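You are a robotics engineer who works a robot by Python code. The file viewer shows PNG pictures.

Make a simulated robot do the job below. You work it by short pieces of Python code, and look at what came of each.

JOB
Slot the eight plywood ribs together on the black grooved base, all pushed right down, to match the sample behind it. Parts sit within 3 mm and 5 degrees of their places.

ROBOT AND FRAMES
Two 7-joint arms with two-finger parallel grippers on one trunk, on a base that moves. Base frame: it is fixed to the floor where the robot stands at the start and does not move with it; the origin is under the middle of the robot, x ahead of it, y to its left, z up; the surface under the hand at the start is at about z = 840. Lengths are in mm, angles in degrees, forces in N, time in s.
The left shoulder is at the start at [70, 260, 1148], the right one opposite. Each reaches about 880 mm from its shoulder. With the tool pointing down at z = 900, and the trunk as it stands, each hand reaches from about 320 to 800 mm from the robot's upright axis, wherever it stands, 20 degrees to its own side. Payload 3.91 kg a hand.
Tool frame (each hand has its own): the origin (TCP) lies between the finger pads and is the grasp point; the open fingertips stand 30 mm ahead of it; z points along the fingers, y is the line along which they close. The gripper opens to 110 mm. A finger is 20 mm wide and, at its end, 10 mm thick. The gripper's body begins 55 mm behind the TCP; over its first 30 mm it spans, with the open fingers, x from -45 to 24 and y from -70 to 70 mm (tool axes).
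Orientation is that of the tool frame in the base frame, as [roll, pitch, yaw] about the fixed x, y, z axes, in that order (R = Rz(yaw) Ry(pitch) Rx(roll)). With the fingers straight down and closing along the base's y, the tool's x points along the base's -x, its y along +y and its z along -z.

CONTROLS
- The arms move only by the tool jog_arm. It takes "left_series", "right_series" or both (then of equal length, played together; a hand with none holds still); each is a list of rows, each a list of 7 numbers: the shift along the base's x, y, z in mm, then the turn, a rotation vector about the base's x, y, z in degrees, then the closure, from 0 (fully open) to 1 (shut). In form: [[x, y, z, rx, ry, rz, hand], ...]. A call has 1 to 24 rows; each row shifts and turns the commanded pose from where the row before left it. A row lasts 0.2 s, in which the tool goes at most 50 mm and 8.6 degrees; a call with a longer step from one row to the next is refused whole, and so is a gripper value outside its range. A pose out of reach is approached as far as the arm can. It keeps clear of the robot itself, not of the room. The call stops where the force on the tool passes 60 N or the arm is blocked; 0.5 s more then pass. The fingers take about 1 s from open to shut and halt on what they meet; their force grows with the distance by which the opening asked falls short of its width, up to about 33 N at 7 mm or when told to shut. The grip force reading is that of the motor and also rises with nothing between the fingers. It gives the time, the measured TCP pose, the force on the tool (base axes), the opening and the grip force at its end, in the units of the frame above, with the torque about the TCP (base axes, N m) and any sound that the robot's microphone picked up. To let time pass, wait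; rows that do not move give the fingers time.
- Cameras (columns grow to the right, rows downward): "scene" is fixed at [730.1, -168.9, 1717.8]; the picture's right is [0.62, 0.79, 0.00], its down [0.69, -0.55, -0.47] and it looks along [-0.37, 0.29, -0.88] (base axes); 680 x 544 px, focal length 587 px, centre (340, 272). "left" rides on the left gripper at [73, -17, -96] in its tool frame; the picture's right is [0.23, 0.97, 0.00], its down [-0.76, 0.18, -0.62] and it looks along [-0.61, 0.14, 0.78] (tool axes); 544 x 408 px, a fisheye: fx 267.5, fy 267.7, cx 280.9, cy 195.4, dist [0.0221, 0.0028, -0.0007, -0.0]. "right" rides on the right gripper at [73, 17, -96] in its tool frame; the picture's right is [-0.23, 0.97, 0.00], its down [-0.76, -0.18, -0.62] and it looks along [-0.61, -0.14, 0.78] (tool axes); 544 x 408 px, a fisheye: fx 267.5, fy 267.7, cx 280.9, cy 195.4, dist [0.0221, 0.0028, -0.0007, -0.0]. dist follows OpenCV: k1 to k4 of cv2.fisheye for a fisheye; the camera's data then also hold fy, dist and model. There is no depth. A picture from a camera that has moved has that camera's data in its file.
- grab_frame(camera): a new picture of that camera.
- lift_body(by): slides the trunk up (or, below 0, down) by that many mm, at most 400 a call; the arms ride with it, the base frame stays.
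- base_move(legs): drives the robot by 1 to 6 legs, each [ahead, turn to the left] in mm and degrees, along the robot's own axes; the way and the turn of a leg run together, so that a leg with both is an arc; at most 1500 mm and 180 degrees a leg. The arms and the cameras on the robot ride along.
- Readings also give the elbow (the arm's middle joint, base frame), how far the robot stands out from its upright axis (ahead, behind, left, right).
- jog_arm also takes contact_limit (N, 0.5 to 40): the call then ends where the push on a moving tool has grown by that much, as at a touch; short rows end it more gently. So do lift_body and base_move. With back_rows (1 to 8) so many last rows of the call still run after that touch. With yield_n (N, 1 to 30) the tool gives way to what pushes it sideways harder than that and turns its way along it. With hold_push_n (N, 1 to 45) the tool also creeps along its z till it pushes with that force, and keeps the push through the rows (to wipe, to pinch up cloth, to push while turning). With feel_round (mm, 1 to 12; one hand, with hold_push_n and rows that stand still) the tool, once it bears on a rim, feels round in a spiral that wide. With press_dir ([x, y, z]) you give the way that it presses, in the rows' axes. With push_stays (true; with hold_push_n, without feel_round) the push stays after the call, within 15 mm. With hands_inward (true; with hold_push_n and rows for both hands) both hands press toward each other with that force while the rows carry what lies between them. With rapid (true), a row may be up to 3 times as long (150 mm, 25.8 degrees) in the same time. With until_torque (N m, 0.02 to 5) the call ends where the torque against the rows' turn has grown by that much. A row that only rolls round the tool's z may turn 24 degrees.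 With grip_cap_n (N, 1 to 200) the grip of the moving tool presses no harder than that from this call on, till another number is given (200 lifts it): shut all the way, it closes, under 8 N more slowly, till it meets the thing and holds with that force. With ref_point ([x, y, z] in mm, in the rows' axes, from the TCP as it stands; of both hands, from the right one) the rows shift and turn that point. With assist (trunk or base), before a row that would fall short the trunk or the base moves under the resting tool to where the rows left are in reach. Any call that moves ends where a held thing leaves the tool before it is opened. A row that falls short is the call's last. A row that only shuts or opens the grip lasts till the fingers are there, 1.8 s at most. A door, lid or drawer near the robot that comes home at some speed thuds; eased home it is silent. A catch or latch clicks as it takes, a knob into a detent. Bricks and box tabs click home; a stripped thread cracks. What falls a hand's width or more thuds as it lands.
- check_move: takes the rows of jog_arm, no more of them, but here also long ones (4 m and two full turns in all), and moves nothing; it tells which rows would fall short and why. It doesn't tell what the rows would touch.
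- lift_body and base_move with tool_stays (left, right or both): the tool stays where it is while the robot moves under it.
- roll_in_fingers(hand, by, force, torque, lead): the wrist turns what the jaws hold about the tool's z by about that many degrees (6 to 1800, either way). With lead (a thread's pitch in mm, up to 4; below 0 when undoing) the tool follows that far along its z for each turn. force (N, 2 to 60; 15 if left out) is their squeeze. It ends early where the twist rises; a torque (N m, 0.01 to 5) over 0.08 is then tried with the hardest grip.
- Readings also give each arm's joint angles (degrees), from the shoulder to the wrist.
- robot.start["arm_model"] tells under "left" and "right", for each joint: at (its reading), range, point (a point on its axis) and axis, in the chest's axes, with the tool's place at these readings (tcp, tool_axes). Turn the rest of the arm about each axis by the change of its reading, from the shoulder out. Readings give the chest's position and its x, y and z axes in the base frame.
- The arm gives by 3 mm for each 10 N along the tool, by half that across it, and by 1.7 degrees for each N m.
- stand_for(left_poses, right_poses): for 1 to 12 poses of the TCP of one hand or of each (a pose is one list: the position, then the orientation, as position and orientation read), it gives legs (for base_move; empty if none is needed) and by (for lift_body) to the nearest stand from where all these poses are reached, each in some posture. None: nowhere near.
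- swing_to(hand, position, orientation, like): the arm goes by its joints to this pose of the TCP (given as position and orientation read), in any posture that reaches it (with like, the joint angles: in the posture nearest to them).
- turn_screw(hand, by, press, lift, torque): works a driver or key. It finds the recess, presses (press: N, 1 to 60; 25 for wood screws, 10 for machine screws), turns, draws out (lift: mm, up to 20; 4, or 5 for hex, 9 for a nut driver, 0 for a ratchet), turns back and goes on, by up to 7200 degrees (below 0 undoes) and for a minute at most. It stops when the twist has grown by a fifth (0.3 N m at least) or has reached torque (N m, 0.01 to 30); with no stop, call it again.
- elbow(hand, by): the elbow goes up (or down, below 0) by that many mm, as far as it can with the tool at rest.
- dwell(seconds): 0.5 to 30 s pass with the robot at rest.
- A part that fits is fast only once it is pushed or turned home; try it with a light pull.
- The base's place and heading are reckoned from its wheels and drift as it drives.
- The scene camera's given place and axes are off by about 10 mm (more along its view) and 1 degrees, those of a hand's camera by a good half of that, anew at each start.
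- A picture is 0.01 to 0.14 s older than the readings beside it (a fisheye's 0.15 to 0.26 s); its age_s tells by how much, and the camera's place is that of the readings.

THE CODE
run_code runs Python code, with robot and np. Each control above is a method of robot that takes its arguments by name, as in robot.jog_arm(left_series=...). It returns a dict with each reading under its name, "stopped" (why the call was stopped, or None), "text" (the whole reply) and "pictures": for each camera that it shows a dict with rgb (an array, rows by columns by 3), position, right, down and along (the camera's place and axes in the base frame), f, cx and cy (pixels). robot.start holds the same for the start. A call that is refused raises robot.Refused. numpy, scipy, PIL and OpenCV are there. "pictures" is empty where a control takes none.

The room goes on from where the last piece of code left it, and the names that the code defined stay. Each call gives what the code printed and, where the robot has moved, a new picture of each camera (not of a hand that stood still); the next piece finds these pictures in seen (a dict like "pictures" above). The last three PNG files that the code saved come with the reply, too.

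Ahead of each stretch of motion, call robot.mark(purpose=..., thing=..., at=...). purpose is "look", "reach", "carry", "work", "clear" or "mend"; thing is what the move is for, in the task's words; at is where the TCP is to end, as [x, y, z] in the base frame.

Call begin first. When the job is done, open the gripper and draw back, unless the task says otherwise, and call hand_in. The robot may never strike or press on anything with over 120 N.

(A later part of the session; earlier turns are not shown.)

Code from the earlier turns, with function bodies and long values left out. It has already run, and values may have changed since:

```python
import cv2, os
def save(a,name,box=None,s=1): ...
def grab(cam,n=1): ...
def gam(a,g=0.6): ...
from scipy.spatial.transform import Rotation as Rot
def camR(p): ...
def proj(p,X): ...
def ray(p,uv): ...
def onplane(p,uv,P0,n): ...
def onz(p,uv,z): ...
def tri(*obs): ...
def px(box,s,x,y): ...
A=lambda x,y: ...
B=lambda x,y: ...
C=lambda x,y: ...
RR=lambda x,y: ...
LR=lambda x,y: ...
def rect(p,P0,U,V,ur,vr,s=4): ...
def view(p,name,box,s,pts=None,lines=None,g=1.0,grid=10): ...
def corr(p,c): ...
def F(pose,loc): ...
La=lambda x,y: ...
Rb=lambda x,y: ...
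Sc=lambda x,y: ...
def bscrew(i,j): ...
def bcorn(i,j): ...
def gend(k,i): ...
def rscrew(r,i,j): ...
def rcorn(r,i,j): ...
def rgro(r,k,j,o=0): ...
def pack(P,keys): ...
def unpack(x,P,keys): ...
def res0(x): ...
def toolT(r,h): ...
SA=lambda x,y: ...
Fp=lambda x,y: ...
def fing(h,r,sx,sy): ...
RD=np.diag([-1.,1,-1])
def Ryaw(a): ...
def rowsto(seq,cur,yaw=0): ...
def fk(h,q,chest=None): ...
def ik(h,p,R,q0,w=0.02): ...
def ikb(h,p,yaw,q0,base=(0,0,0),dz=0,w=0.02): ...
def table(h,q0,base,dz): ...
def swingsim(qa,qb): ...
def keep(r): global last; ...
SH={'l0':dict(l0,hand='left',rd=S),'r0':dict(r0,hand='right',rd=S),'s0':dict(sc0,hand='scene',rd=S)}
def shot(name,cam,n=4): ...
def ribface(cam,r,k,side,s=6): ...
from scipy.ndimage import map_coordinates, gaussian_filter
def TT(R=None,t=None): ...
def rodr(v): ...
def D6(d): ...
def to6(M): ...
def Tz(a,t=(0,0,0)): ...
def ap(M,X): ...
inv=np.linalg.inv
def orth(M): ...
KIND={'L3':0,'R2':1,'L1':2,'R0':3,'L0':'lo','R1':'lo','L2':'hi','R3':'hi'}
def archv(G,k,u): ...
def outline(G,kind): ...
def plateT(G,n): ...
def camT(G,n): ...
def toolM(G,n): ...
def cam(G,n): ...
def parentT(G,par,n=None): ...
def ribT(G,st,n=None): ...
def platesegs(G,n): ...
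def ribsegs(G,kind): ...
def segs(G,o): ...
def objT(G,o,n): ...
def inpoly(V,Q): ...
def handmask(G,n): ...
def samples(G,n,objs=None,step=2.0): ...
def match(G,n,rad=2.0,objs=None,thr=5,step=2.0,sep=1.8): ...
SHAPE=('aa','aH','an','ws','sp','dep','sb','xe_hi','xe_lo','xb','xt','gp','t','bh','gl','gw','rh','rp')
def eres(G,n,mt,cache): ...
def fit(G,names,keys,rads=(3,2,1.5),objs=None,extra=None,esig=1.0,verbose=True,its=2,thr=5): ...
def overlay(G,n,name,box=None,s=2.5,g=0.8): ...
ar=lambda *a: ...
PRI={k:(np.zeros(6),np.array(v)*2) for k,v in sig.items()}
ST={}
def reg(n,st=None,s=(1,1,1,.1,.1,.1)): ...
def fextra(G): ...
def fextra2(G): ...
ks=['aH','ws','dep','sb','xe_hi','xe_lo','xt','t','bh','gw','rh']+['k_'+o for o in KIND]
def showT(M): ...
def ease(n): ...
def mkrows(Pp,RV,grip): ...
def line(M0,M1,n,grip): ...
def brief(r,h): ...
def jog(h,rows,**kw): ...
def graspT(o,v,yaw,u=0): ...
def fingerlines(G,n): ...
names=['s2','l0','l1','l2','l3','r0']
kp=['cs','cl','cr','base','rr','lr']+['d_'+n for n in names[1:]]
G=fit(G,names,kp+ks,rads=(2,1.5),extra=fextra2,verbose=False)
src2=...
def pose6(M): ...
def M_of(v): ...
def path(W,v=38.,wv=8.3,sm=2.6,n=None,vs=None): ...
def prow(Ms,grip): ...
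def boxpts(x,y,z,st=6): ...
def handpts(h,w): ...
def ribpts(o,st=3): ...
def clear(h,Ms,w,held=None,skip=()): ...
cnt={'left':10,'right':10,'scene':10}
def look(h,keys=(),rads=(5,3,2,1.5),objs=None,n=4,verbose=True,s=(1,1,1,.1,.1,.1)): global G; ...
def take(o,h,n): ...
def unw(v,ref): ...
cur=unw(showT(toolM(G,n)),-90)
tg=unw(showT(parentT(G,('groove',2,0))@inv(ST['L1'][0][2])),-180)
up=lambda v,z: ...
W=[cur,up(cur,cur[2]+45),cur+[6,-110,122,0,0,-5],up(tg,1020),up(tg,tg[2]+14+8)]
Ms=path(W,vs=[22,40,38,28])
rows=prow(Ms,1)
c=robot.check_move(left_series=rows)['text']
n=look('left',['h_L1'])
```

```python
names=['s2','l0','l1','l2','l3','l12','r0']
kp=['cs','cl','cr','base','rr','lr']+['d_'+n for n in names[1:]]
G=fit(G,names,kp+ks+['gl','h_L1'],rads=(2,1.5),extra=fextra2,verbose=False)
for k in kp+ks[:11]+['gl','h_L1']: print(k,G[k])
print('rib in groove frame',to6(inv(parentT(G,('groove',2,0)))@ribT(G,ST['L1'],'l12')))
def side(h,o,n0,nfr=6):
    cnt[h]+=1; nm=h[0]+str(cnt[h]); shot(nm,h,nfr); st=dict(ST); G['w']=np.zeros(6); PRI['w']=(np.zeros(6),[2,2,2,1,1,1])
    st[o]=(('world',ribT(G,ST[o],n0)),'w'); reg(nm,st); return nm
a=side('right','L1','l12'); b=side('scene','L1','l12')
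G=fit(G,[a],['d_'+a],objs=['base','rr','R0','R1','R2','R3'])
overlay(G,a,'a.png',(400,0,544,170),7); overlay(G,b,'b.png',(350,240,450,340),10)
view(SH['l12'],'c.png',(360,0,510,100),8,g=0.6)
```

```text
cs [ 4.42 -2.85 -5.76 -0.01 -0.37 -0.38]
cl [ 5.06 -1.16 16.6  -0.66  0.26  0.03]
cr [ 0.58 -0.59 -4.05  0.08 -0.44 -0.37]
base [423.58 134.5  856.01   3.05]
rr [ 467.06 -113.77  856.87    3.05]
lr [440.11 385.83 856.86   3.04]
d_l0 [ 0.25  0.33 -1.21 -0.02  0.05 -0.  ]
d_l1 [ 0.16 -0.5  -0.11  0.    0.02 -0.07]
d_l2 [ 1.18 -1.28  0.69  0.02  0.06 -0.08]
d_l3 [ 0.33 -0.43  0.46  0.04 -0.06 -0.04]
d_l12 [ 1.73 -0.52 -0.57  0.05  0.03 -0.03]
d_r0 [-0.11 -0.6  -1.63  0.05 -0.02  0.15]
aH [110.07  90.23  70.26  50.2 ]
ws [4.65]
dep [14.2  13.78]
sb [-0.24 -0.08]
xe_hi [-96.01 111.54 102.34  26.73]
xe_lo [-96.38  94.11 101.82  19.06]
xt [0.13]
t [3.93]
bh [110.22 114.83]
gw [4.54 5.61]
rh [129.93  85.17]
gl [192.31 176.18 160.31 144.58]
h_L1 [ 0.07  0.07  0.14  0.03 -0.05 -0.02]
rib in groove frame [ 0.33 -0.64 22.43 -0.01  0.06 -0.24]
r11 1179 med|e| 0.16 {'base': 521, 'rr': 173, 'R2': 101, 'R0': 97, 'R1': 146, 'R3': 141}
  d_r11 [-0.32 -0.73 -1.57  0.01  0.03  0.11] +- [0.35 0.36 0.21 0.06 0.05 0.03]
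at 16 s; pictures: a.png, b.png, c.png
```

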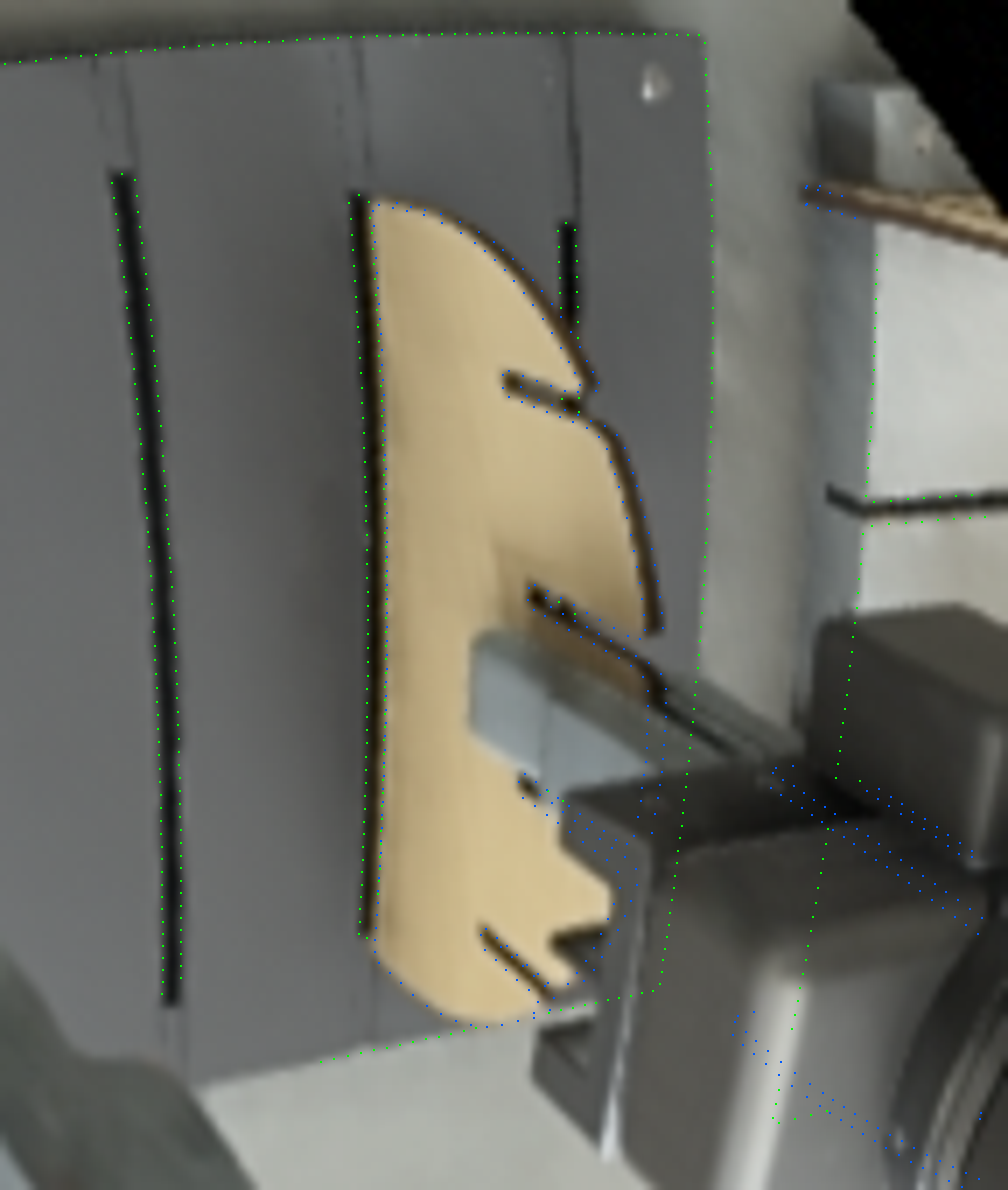

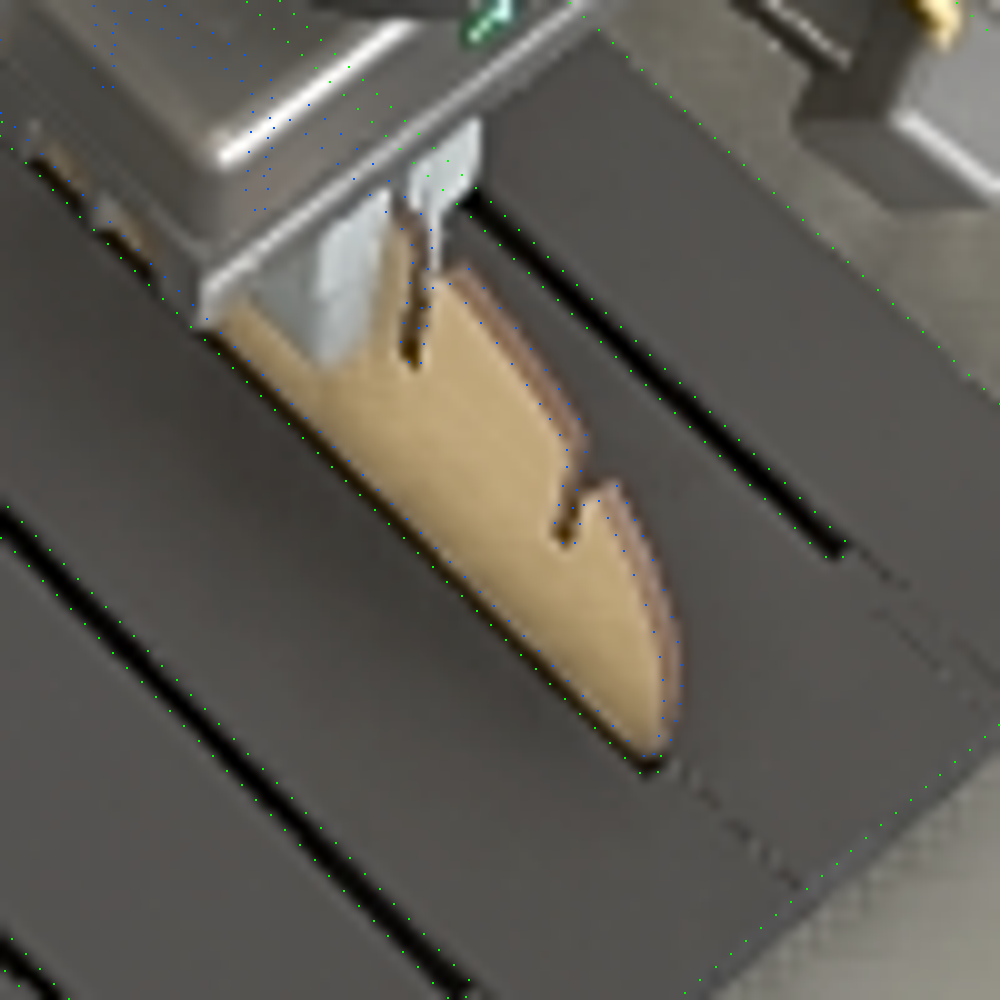

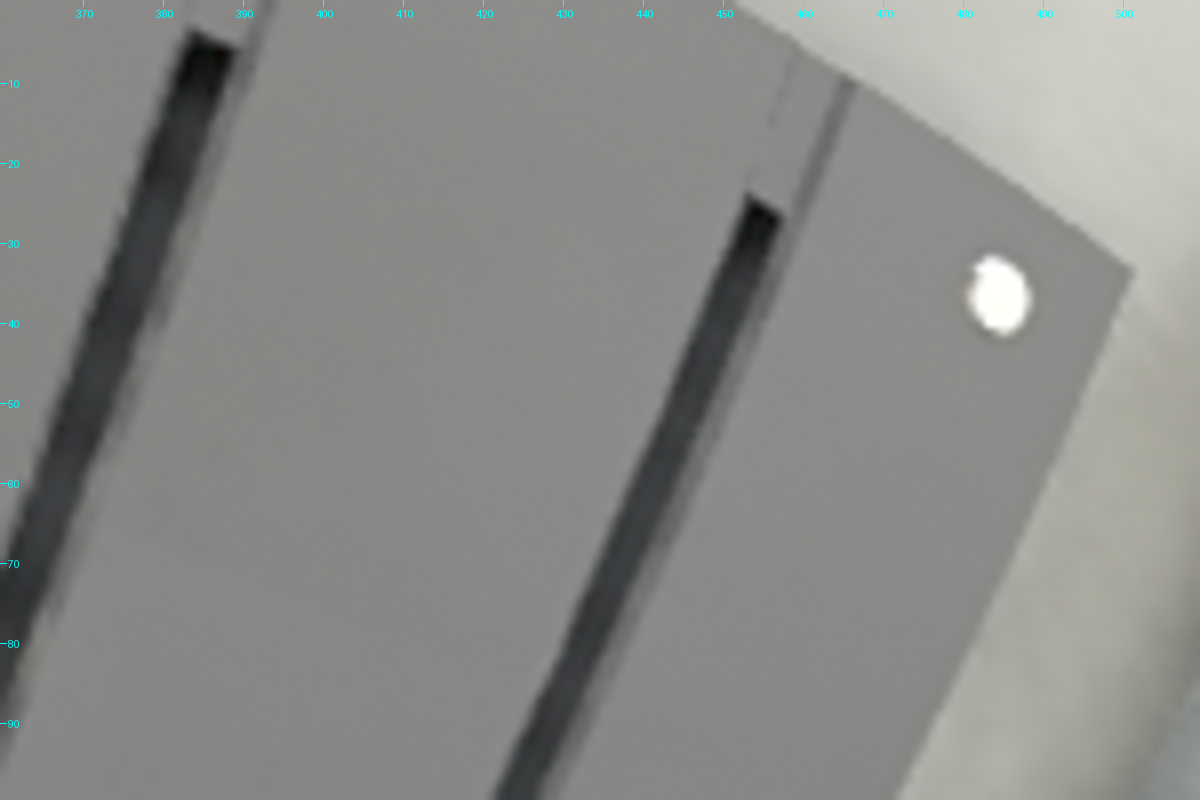

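```python
_ps=platesegs
def platesegs(G,n):
    Sg=_ps(G,n)
    if n=='base': Sg[4::2,:,2]=-G['gc'][0]
    return Sg
G['gc']=ar(1.0); PRI['gc']=(ar(1.0),0.7); SHAPE=SHAPE+('gc',); G['base']=G['base']+[0,0,.7,0]
G=fit(G,names,kp+ks+['gl','gc','h_L1'],rads=(2,1.5),extra=fextra2,verbose=False)
for k in ['cl','base','rr','gc','gw','gl','bh','h_L1']: print(k,G[k])
def err(o,par,n): return to6(inv(parentT(G,par))@ribT(G,ST[o],n))
print(err('L1',('groove',2,0),'l12'))
def insrows(o,par,n,z1,z2,step=5,off=(0,0,0,0,0,0)):
    M0=toolM(G,n); H=inv(M0)@ribT(G,ST[o],n); Tg=parentT(G,par)@D6(np.array(off,float))
    zs=np.linspace(z1,z2,int(np.ceil((z1-z2)/step))+1)
    return prow([M0]+[TT(None,[0,0,z])@Tg@inv(H) for z in zs],1)
rows=insrows('L1',('groove',2,0),'l12',19,-2); print(np.array(rows))
r=jog('left',rows,contact_limit=8); print(r['text'][:200])
n=look('left',['h_L1']); print(err('L1',('groove',2,0),n))
```

```text
cl [ 5.03 -1.18 16.61 -0.66  0.28  0.03]
base [423.58 134.52 856.27   3.06]
rr [ 467.11 -113.64  856.94    3.07]
gc [1.]
gw [5.   5.43]
gl [192.2  176.11 159.96 144.09]
bh [110.14 114.7 ]
h_L1 [ 0.07  0.08  0.14  0.02 -0.04 -0.01]
[ 0.32 -0.61 22.16 -0.03  0.07 -0.25]
[[-0.42  0.55 -3.16  0.04 -0.07  0.25  1.  ]
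 [ 0.    0.   -4.2   0.    0.    0.    1.  ]
 [ 0.    0.   -4.2   0.    0.    0.    1.  ]
 [ 0.    0.   -4.2   0.    0.    0.    1.  ]
 [ 0.    0.   -4.2   0.    0.    0.    1.  ]
 [ 0.    0.   -4.2   0.    0.    0.    1.  ]]
left t 18.2 stop stopped in row 6 (left hand): the force on the tool changed by as much as was asked; the commanded pose now lies on the row's line, as far along as the tool got [420.5, 158.7, 919.4] [179.8, 0.1, 2.8] F [-0.2, -0.5, 0.4] M [0.02, -0.06, -0.02] w 3.1 32.8
time_s: 18.2
left_position: [420.5, 158.7, 919.4]
left_orientation: [179.8, 0.1, 2.8]
left_wrist_force: [-0.2, -0.5, 0.4]
left_wrist_torque: [0.02, -0.06, -0.02]
left_grip_width: 3.1
left_finger_force
l13 1012 med|e| 0.11 {'base': 350, 'rr': 93, 'lr': 138, 'R2': 25, 'L1': 130, 'R0': 82, 'L0': 91, 'R1': 103}
  d_l13 [ 0.53 -1.57 -0.39  0.04  0.03 -0.1 ] +- [0.23 0.15 0.07 0.04 0.04 0.02]
  h_L1 [ 0.05  0.02  0.15 -0.01 -0.04  0.04] +- [0.33 0.33 0.47 0.22 0.38 0.19]
l13 tool [ 422.78  159.52  919.45   -0.19    0.05 -176.95]
[ 0.51  0.18  1.41 -0.04 -0.08 -0.13]
at 18 s; pictures: scene, left
```

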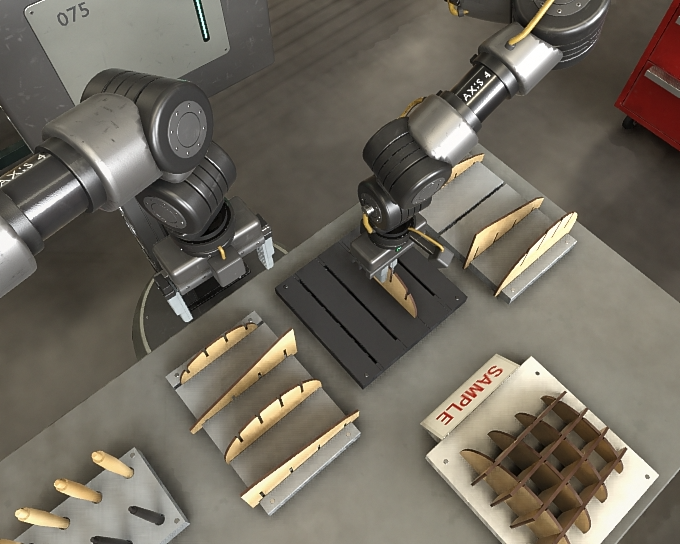

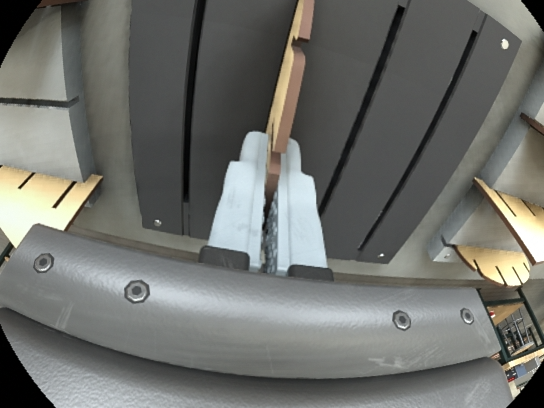

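```python
robot.mark(purpose='work',thing='press the arched rib home in its groove',at=[423,159,918])
r=jog('left',[[0,0,-2.5,0,0,0,1],[0,0,-2.5,0,0,0,1]])
n=look('left',['h_L1']); print(err('L1',('groove',2,0),n))
```

```text
left t 18.7 stop None [420.4, 158.5, 919.3] [180.0, -0.1, 3.1] F [-0.4, 2.1, 14.0] M [0.06, 0.07, 0.01] w 3.1 33.0
l14 1009 med|e| 0.12 {'base': 350, 'rr': 90, 'lr': 138, 'R2': 27, 'L1': 130, 'R0': 79, 'L0': 91, 'R1': 104}
  d_l14 [ 0.33 -1.56 -0.41  0.02  0.06 -0.06] +- [0.23 0.15 0.07 0.04 0.04 0.02]
  h_L1 [ 0.06  0.02  0.15 -0.02 -0.04  0.04] +- [0.33 0.33 0.47 0.22 0.38 0.19]
l14 tool [ 422.68  159.41  919.35   -0.14   -0.04 -176.95]
[ 0.51  0.11  1.31 -0.   -0.17 -0.13]
at 19 s; pictures: scene
```

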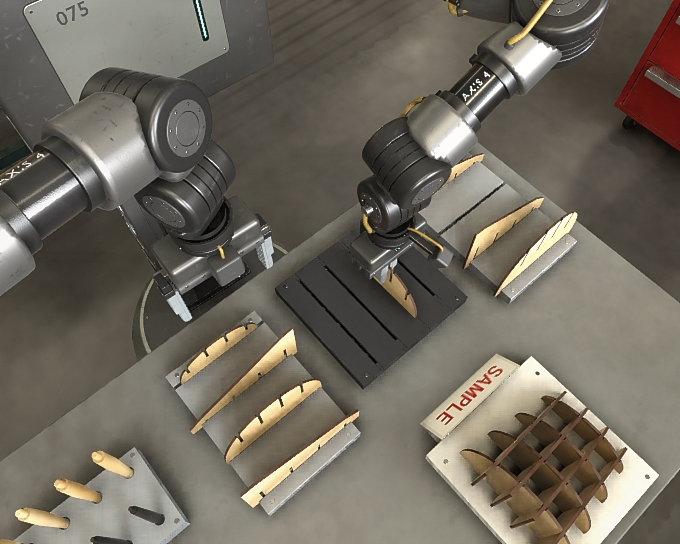

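```python
def put(o,par,n):
    e=err(o,par,n); ST[o]=(par,'p_'+o); G['p_'+o]=e; PRI['p_'+o]=(e.copy(),[.5,.5,1,1.5,.2,.2])
put('L1',('groove',2,0),'l14')
cur=unw(showT(toolM(G,'l14')),-180); tgL=unw(showT(graspT('L3',100,-90)),-90)
W=[cur,up(cur,1005),up(tgL,1030),tgL]
ML=path(W,vs=[36,38,30]); clear('left',ML,26)
curR=showT(toolM(G,'r0')); tgR=unw(showT(graspT('R2',80,-90)),-90); nn=len(ML)-1
hov=up(tgR,1005); MR=[M_of(curR+(hov-curR)*s) for s in ease(nn)]; clear('right',MR,26)
rl=[[0,0,4.5,0,0,0,1],[0,0,0,0,0,0,.77]]+prow(ML,.77); rr_=[[0,0,0,0,0,0,0]]*2+prow(MR,np.minimum(.77,np.arange(1,nn+1)/10))
c=robot.check_move(left_series=rl,right_series=rr_)['text']; print(c,len(rl)); assert 'every row' in c
robot.mark(purpose='clear',thing='let go of the arched rib in its groove',at=[423,159,919])
jog('left',rl[:2])
robot.mark(purpose='reach',thing='largest arched rib (left hand) and second largest arched rib (right hand)',at=[float(v) for v in tgL[:3].round()])
r=keep(robot.jog_arm(left_series=rl[2:],right_series=rr_[2:])); brief(r,'left'); brief(r,'right')
nl=look('left'); print(tgL); nr=look('right',rads=(7,5,3,2)); print(hov)
overlay(G,nr,'a.png'); overlay(G,nl,'b.png')
```

```text
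19 rows L1:10 L1:10 L1:10 L1:22 L1:39 L1:48 L2:54 L2:39 L2:31 L2:30 L2:32 L2:37 L3:32 L3:28 L3:23 L3:11 L3:10 L3:10 L3:10
19 rows R1:132 R1:130 R1:126 R1:121 R1:115 R1:109 R1:103 R1:96 R2:87 R2:75 R2:63 R2:53 R2:45 R2:39 R2:34 R2:31 R2:29 R2:28 R2:28
every row is in reach 21
left t 19.4 stop None [423.1, 158.7, 917.7] [179.5, 0.4, 3.1] F [0.4, 0.2, 0.9] M [0.02, 0.01, -0.01] w 25.2 0.0
left t 23.6 stop None [542.6, 390.7, 954.7] [-179.9, 0.2, 93.3] F [0.8, -0.3, 0.7] M [-0.01, 0.01, -0.01] w 25.2 0.1
right t 23.6 stop None [501.8, -113.2, 1004.0] [-179.7, 0.0, 93.4] F [-0.1, 0.3, -0.6] M [0.04, -0.01, 0.03] w 25.6 0.1
l15 1001 med|e| 0.17 {'base': 55, 'lr': 294, 'L3': 308, 'L0': 82, 'L2': 262}
  d_l15 [ 0.9   1.54 -2.22  0.05 -0.04 -0.08] +- [0.08 0.2  0.11 0.05 0.03 0.03]
l15 tool [544.26 391.74 957.24  -0.2    0.04 -86.59]
[544.86 391.41 957.29   0.     0.   -86.92]
r12 994 med|e| 0.14 {'base': 41, 'rr': 188, 'R2': 154, 'R0': 130, 'R1': 217, 'R3': 264}
  d_r12 [-1.03 -0.38 -1.34  0.1   0.11  0.04] +- [0.18 0.26 0.14 0.06 0.04 0.04]
r12 tool [ 503.52 -111.63 1004.53    0.03    0.24  -86.61]
[ 501.95 -111.75 1005.      0.      0.    -86.92]
at 24 s; pictures: scene, right, left, a.png, b.png
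```

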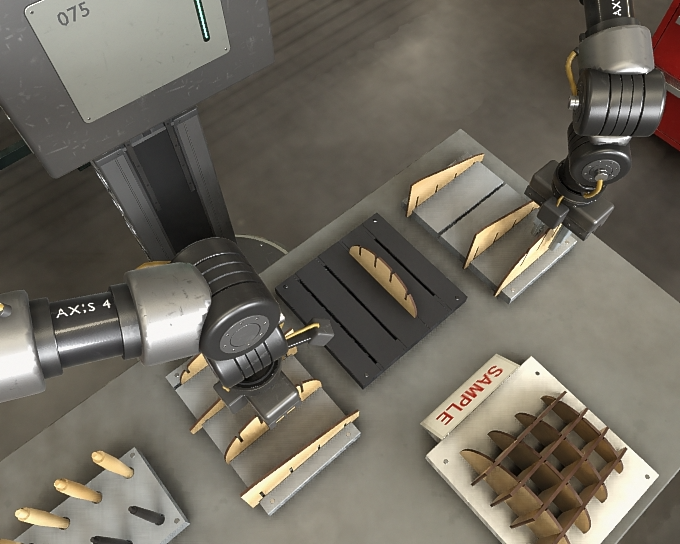

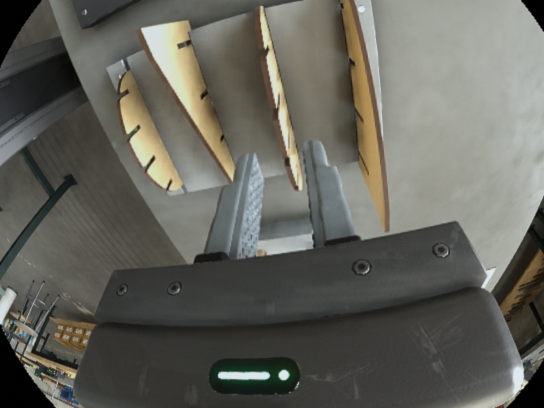

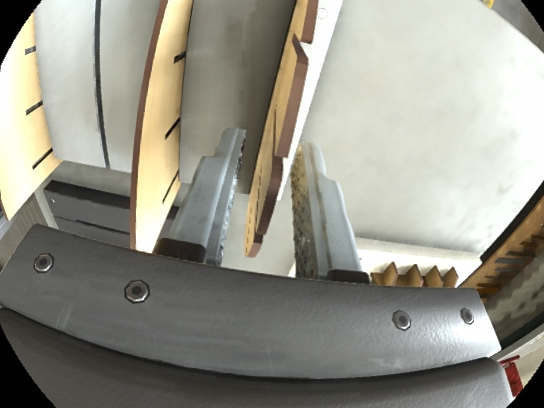

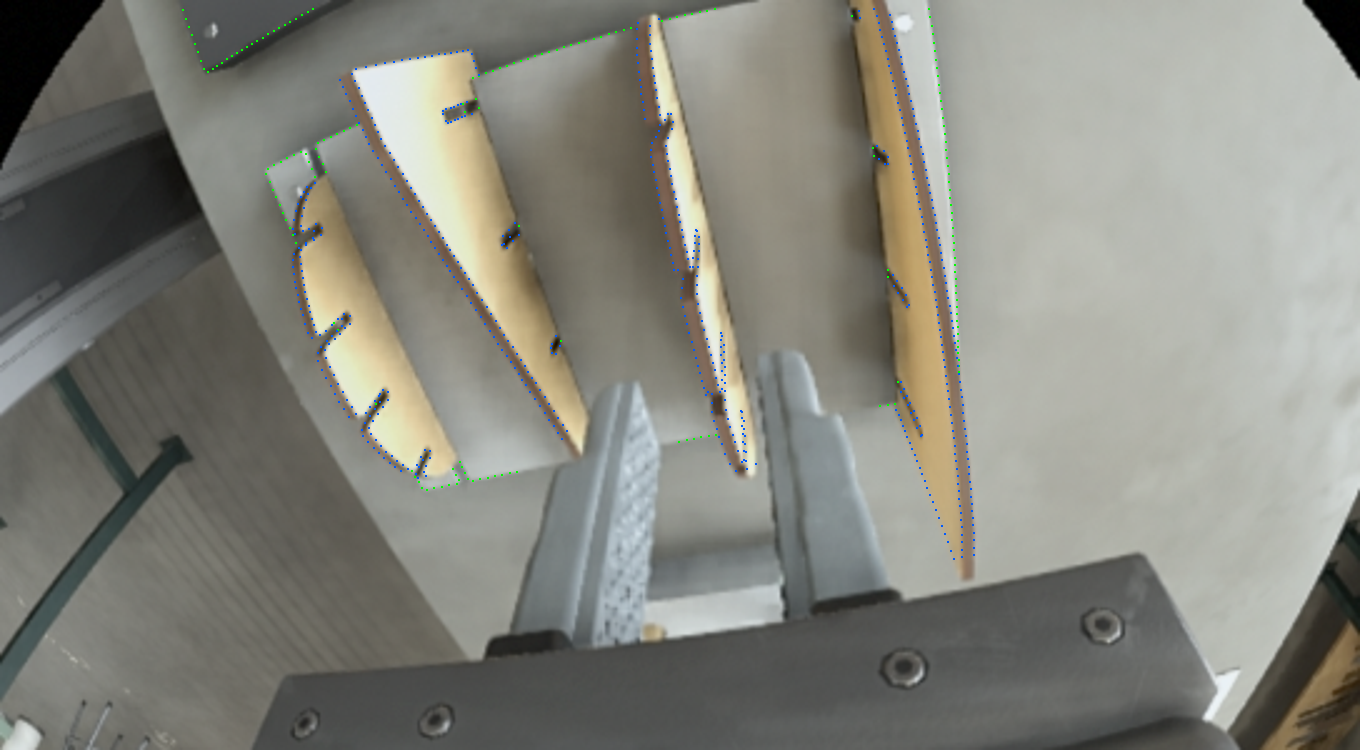

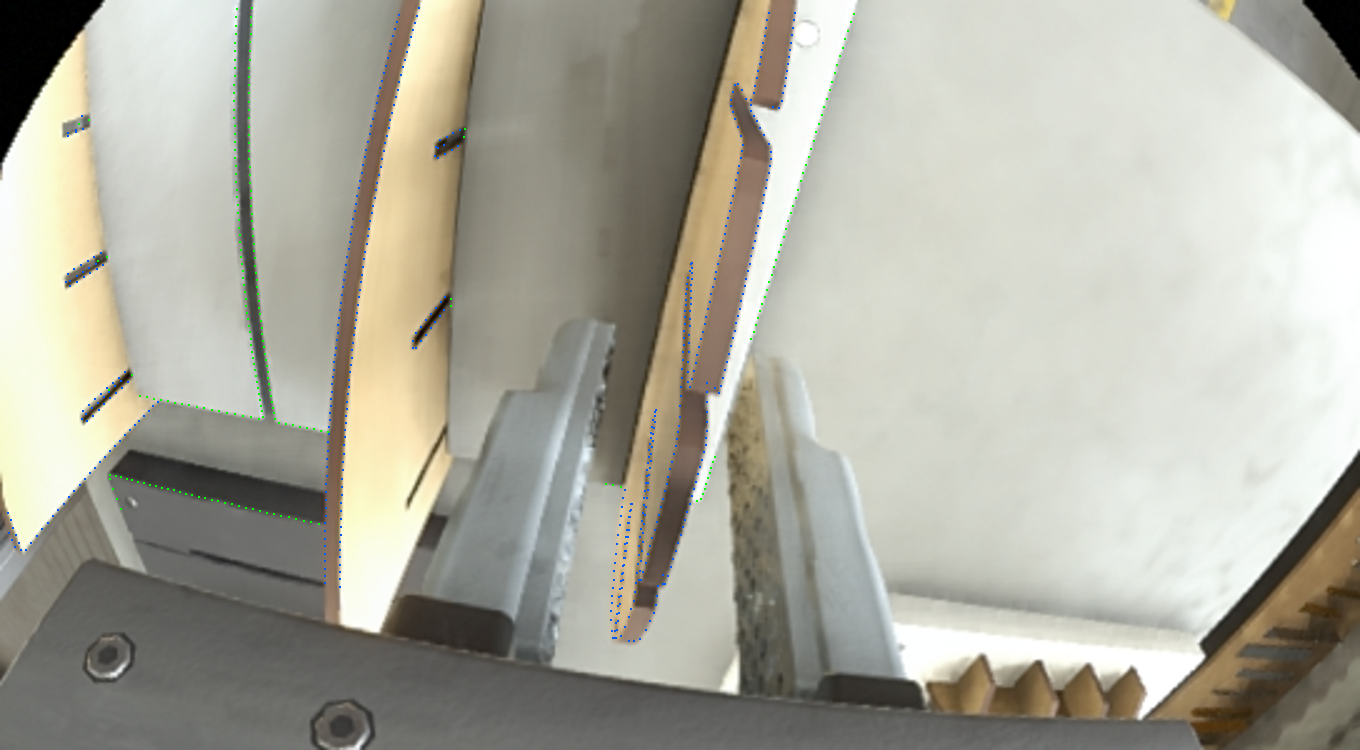

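```python
names=['s2','l0','l1','l2','l3','l12','l15','r0','r12']
kp=['cs','cl','cr','base','rr','lr']+['d_'+n for n in names[1:]]
G=fit(G,names,kp+ks+['gl','gc'],rads=(2,1.5),extra=fextra2,verbose=False)
for k in kp+ks[:11]+['gl','gc']: print(k,G[k])
cur=toolM(G,'r12'); tg=graspT('R2',80,-90); print(showT(cur),showT(tg))
robot.mark(purpose='reach',thing='second largest arched rib in the right rack',at=[float(v) for v in tg[:3,3].round()])
jog('right',line(cur,tg,5,.77))
nr=look('right')
view(SH[nr],'a.png',(190,100,370,290),6,lines=fingerlines(G,nr))
```

```text
cs [ 4.56 -2.24 -6.13 -0.01 -0.4  -0.4 ]
cl [ 5.   -1.12 16.62 -0.64  0.3   0.02]
cr [ 0.42 -0.53 -4.1   0.1  -0.39 -0.38]
base [423.51 134.09 855.44   3.08]
rr [ 467.15 -114.36  856.07    3.08]
lr [440.08 385.67 856.03   3.08]
d_l0 [ 0.19 -0.14 -0.93 -0.05  0.02 -0.  ]
d_l1 [-0.02 -0.63  0.03  0.02  0.01 -0.08]
d_l2 [ 0.99 -1.41  1.19  0.03  0.07 -0.06]
d_l3 [ 0.17 -0.65  0.92  0.03 -0.04 -0.02]
d_l12 [ 1.89 -0.99 -0.08  0.    0.06 -0.01]
d_l15 [ 0.78  1.35 -1.91  0.07 -0.02 -0.08]
d_r0 [-0.36 -0.79 -1.34  0.02 -0.07  0.13]
d_r12 [-0.51 -0.28 -0.68  0.04  0.04  0.01]
aH [110.17  90.33  70.43  50.43]
ws [4.62]
dep [14.1 13.4]
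sb [-0.13 -0.24]
xe_hi [-96.11 111.54 102.45  26.71]
xe_lo [-96.35  94.01 101.78  19.05]
xt [0.]
t [3.94]
bh [110.31 114.88]
gw [5.   4.93]
rh [129.99  85.26]
gl [192.47 176.38 160.2  144.29]
gc [1.]
[ 503.79 -112.26 1004.14   -0.01    0.32  -86.63] [ 502.1  -112.44  936.77    0.      0.    -86.92]
right t 25.1 stop None [500.0, -113.2, 937.3] [179.6, 0.1, 92.9] F [-0.7, -0.2, -0.1] M [-0.02, -0.01, -0.03] w 25.6 0.1
r13 778 med|e| 0.44 {'base': 8, 'rr': 89, 'R2': 107, 'R0': 168, 'R1': 262, 'R3': 144}
  d_r13 [-0.77 -1.72  1.54 -0.12  0.11  0.08] +- [0.16 0.21 0.11 0.07 0.05 0.05]
r13 tool [ 499.02 -111.31  935.22   -0.15   -0.46  -87.09]
at 25 s; pictures: scene, right, a.png
```

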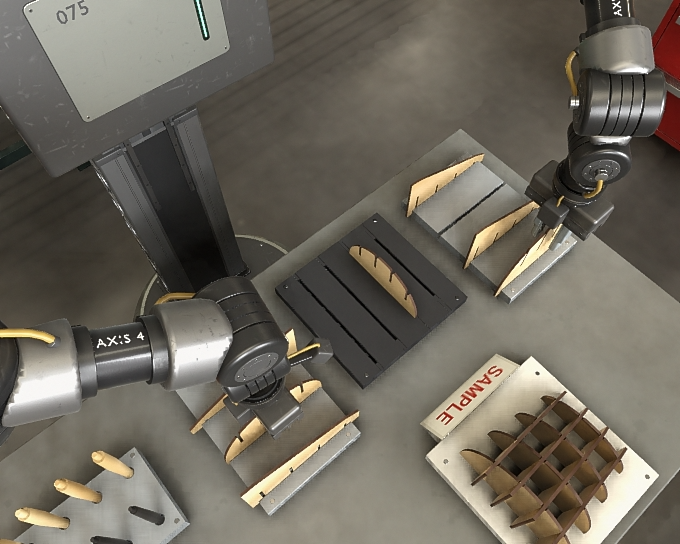

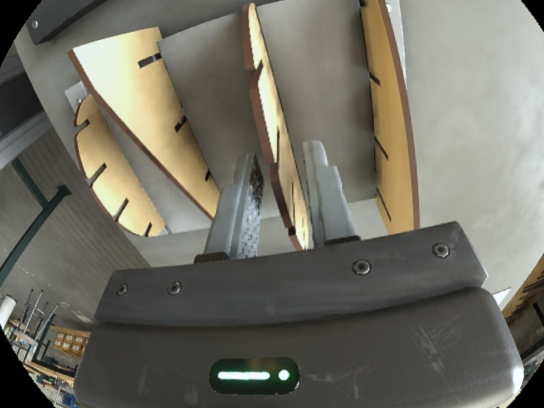

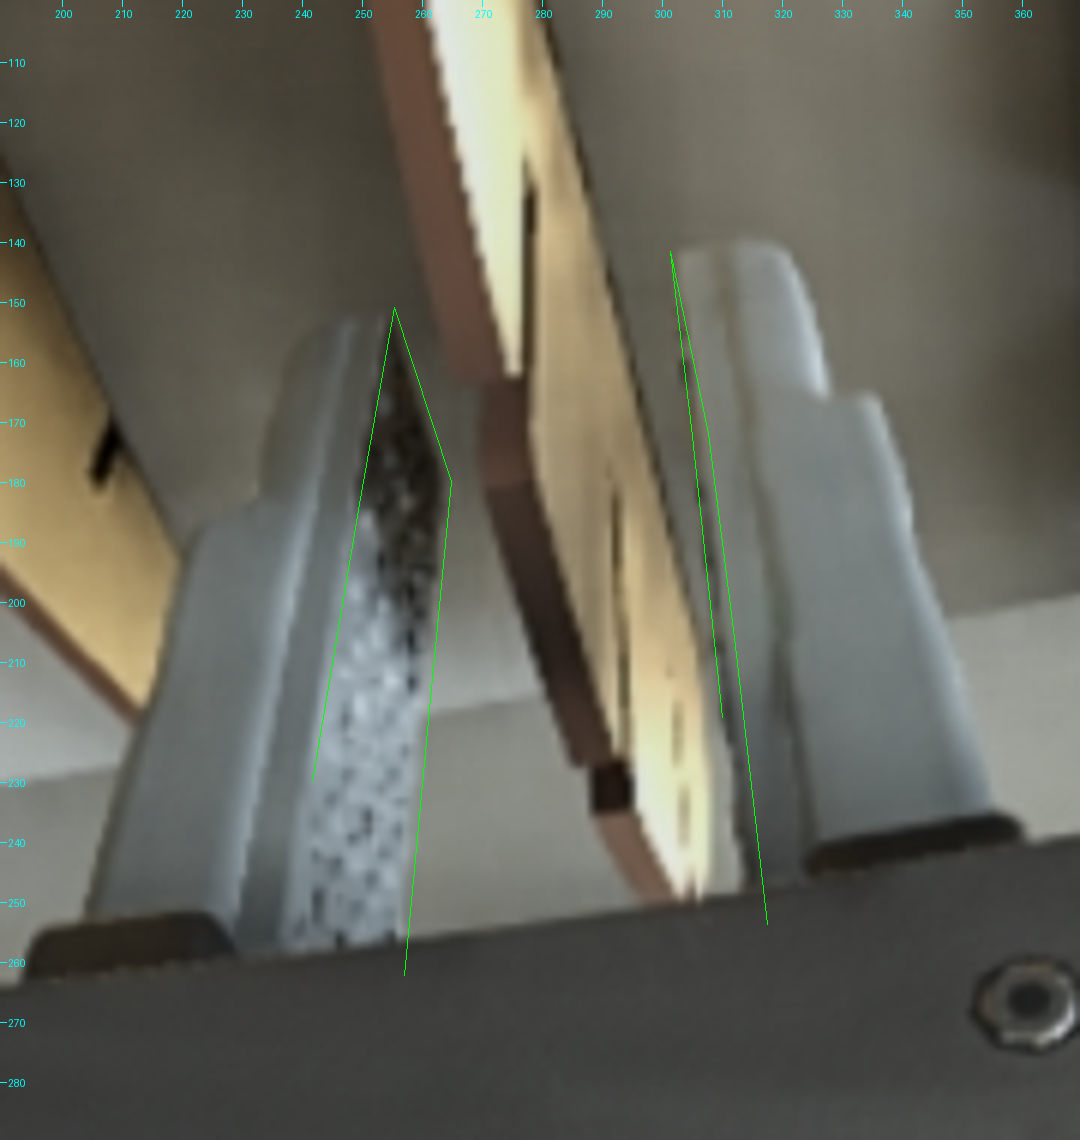

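```python
def coarse(G,n,R=3.6,st=0.6,objs=None):
    p=SH[n]; sm=samples(G,n,None,5.0); X=[];N=[]
    for o,s in sm.items():
        if (objs and o not in objs) or (o in p['st'] and p['st'][o][0][0]=='hand'): continue
        Sg=segs(G,o); a=Sg[s['si'],0]; X.append(ap(objT(G,o,n),a+s['fr'][:,None]*(Sg[s['si'],1]-a))); N.append(s['nr'])
    X=np.vstack(X); N=np.vstack(N); c=cam(G,n); I=gaussian_filter(p['flt'],(0.7,0.7,0)).astype(np.float32); gy,gx=np.gradient(I,axis=(0,1))
    g=np.arange(-R,R+.01,st); D=np.stack(np.meshgrid(g,g,g),-1).reshape(-1,3)
    uv=proj(c,X[None]-(D@camR(c).T)[:,None]).astype(np.float32)
    a=cv2.remap(gx,uv[...,0],uv[...,1],cv2.INTER_LINEAR)*N[None,:,0:1]+cv2.remap(gy,uv[...,0],uv[...,1],cv2.INTER_LINEAR)*N[None,:,1:2]
    sc_=np.sqrt(np.linalg.norm(a,axis=-1)).mean(1)
    return D[sc_.argmax()]
def track(nm,keys=(),rads=(2.5,2,1.5),objs=None,verbose=True):
    global G
    G['d_'+nm]=np.zeros(6); G['d_'+nm]=np.r_[coarse(G,nm,objs=objs),0,0,0]
    G=fit(G,[nm],['d_'+nm]+list(keys),rads=rads,objs=objs,verbose=verbose); print(nm,'tool',showT(toolM(G,nm)))
def look(h,keys=(),rads=(2.5,2,1.5),objs=None,n=4,verbose=True):
    cnt[h]+=1; nm=h[0]+str(cnt[h]); shot(nm,h,n); reg(nm)
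    if h!='scene': track(nm,keys,rads,objs,verbose)
    return nm
track('r13'); print(showT(tg)); overlay(G,'r13','a.png')
```

```text
r13 1208 med|e| 0.12 {'base': 46, 'rr': 157, 'R2': 248, 'R0': 188, 'R1': 306, 'R3': 263}
  d_r13 [ 2.7   0.51 -0.78 -0.03 -0.07  0.21] +- [0.08 0.13 0.07 0.05 0.03 0.03]
r13 tool [ 502.03 -112.    938.31   -0.05   -0.42  -87.31]
[ 502.1  -112.44  936.77    0.      0.    -86.92]
at 25 s; pictures: a.png
```

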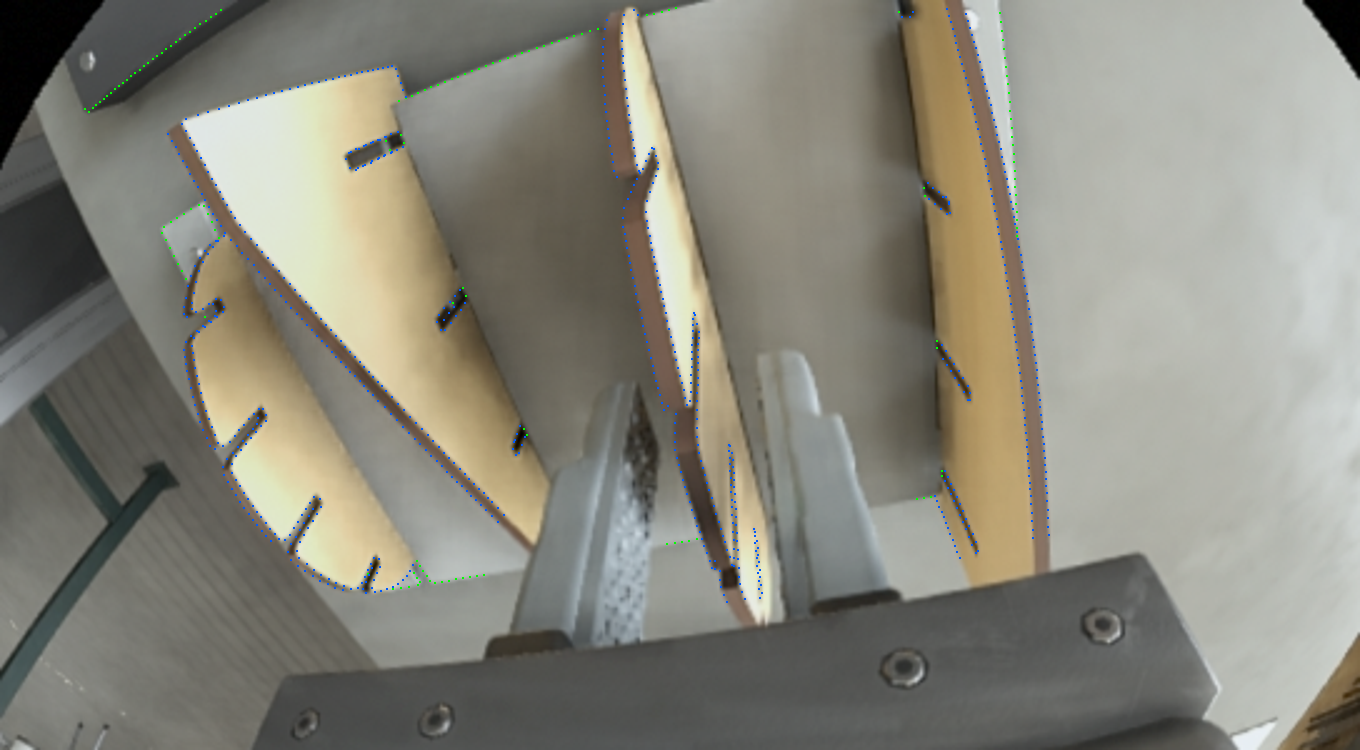

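```python
r=keep(robot.jog_arm(left_series=[[0,0,0,0,0,0,1]],right_series=[[0,0,0,0,0,0,1]])); brief(r,'left'); brief(r,'right')
def gripped(o,h):
    G['g_'+o]=np.zeros(6); PRI['g_'+o]=(np.zeros(6),[.3,.5,.3,1,.2,.5]); ST[o]=(ST[o][0],'g_'+o)
    n=look(h,['g_'+o]); take(o,h,n); H=ST[o][0][2]; print('in hand',H[:3,3],'normal',H[:3,1]*57.3,'lateral at TCP',(inv(H))[1,3]); return n
nl=gripped('L3','left'); nr=gripped('R2','right')
cur=unw(showT(toolM(G,nr)),-90)
for gy,ref in((180,0),(0,-180)):
    tg=unw(showT(parentT(G,('groove',1,gy))@inv(ST['R2'][0][2])),ref); print(cur,tg)
    W=[cur,up(cur,cur[2]+45),cur+[-10,60,135,0,0,np.sign(ref+90)*5],up(tg,1065),up(tg,tg[2]+14+8)]
    Ms=path(W,vs=[22,40,38,32]); clear('right',Ms,4,'R2')
    print(robot.check_move(right_series=prow(Ms,1))['text'])
```

```text
left t 25.8 stop None [542.8, 390.7, 956.8] [180.0, 0.2, 93.3] F [0.6, 0.2, 1.4] M [0.0, -0.04, -0.02] w 3.1 32.8
right t 25.8 stop None [499.0, -113.1, 937.8] [179.6, 0.1, 92.9] F [-0.7, 0.1, 0.2] M [-0.02, -0.02, -0.01] w 3.2 32.6
l16 894 med|e| 0.13 {'base': 66, 'lr': 287, 'L3': 137, 'L0': 81, 'L2': 323}
  d_l16 [ 1.08 -0.94 -0.89  0.07  0.04 -0.05] +- [0.14 0.27 0.17 0.06 0.03 0.04]
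  g_L3 [-0.14  0.23  0.04 -0.24 -0.08  0.11] +- [0.24 0.37 0.29 0.17 0.17 0.17]
l16 tool [544.35 391.94 956.13  -0.07  -0.1  -86.66]
in hand [-0.68  0.15 99.37] normal [  0.15 -57.3    0.15] lateral at TCP -0.10099834187144606
r14 1120 med|e| 0.12 {'base': 46, 'rr': 169, 'R2': 127, 'R0': 189, 'R1': 323, 'R3': 266}
  d_r14 [ 0.98 -0.33 -0.47 -0.07 -0.12  0.14] +- [0.17 0.15 0.09 0.05 0.05 0.04]
  g_R2 [ 0.01  0.13  0.01 -0.34 -0.02  0.02] +- [0.22 0.31 0.29 0.19 0.17 0.18]
r14 tool [ 501.94 -112.3   936.94    0.03   -0.37  -87.3 ]
in hand [-0.2  -0.5  80.16] normal [ -0.4  -57.3   -0.03] lateral at TCP -0.4556058428710634
[ 501.94 -112.3   936.94    0.03   -0.37  -87.3 ] [424.63 109.57 935.6    0.03  -0.     2.68]
21 rows R3:48 R3:52 R3:56 R3:63 R1:60 R1:60 R1:61 R1:59 R1:58 R1:58 R1:61 R1:66 R1:75 L1:82 L1:78 L1:67 L1:53 L1:48 L1:43 L1:36 L1:35
every row is in reach
[ 501.94 -112.3   936.94    0.03   -0.37  -87.3 ] [ 425.08  108.68  935.6    -0.03    0.   -177.32]
21 rows R3:48 R3:52 R3:56 R3:63 R1:65 R1:66 R1:68 R1:58 R1:46 R1:38 R1:35 R1:37 R1:50 R1:69 L1:80 L1:67 L1:53 L1:48 L1:44 L1:37 L1:36
every row is in reach
at 26 s; pictures: scene, right, left
```

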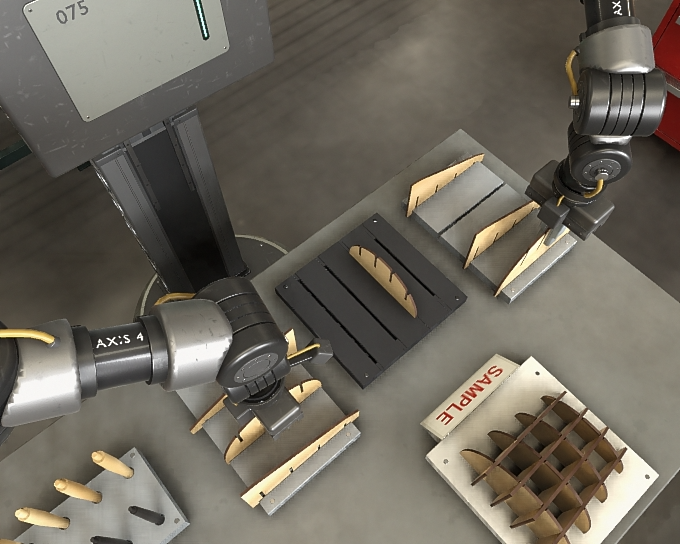

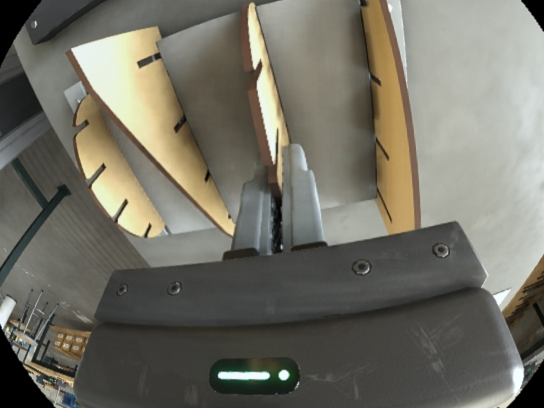

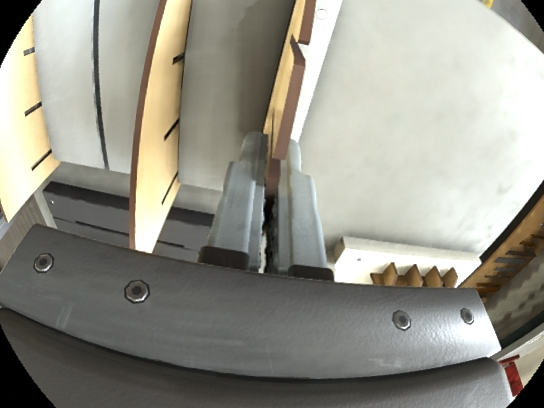

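```python
par=('groove',1,180)
tg=unw(showT(parentT(G,par)@inv(ST['R2'][0][2])),0)
W=[cur,up(cur,cur[2]+45),cur+[-8,60,110,0,0,5],up(tg,1035),up(tg,tg[2]+14+8)]
Ms=path(W,vs=[22,40,38,28]); clear('right',Ms,4,'R2'); rows=prow(Ms,1)
c=robot.check_move(right_series=rows)['text']; assert 'every row' in c
robot.mark(purpose='carry',thing='second largest arched rib to its groove',at=[float(v) for v in tg[:3].round()])
jog('right',rows)
n=look('right',['h_R2','p_L1']); overlay(G,n,'a.png'); print(err('R2',par,n))
```

```text
20 rows R3:48 R3:52 R3:56 R3:62 R1:60 R1:55 R1:50 R1:47 R1:46 R1:48 R1:52 R1:61 L1:68 L1:66 L1:60 L1:52 L1:48 L1:41 L1:36 L1:35
right t 30.2 stop None [422.6, 108.2, 957.3] [-180.0, 0.1, -177.3] F [-0.2, -0.5, -0.5] M [0.01, 0.01, 0.04] w 3.1 32.8
r15 1676 med|e| 0.14 {'base': 278, 'rr': 304, 'lr': 144, 'R2': 222, 'L1': 238, 'R0': 151, 'L0': 21, 'R1': 160, 'L2': 143, 'R3': 15}
  d_r15 [-0.02 -0.09 -3.04 -0.01 -0.05  0.11] +- [0.19 0.17 0.08 0.05 0.03 0.02]
  h_R2 [ 0.09 -0.06 -0.03  0.01 -0.05 -0.16] +- [0.25 0.12 0.47 0.07 0.27 0.11]
  p_L1 [ 0.6   0.15  0.95 -0.06 -0.15 -0.1 ] +- [0.29 0.24 0.59 0.22 0.18 0.09]
r15 tool [423.   109.02 959.53  -0.03  -0.15   2.52]
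[ 1.55  0.49 23.89  0.07  0.1  -0.32]
at 30 s; pictures: scene, right, a.png
```

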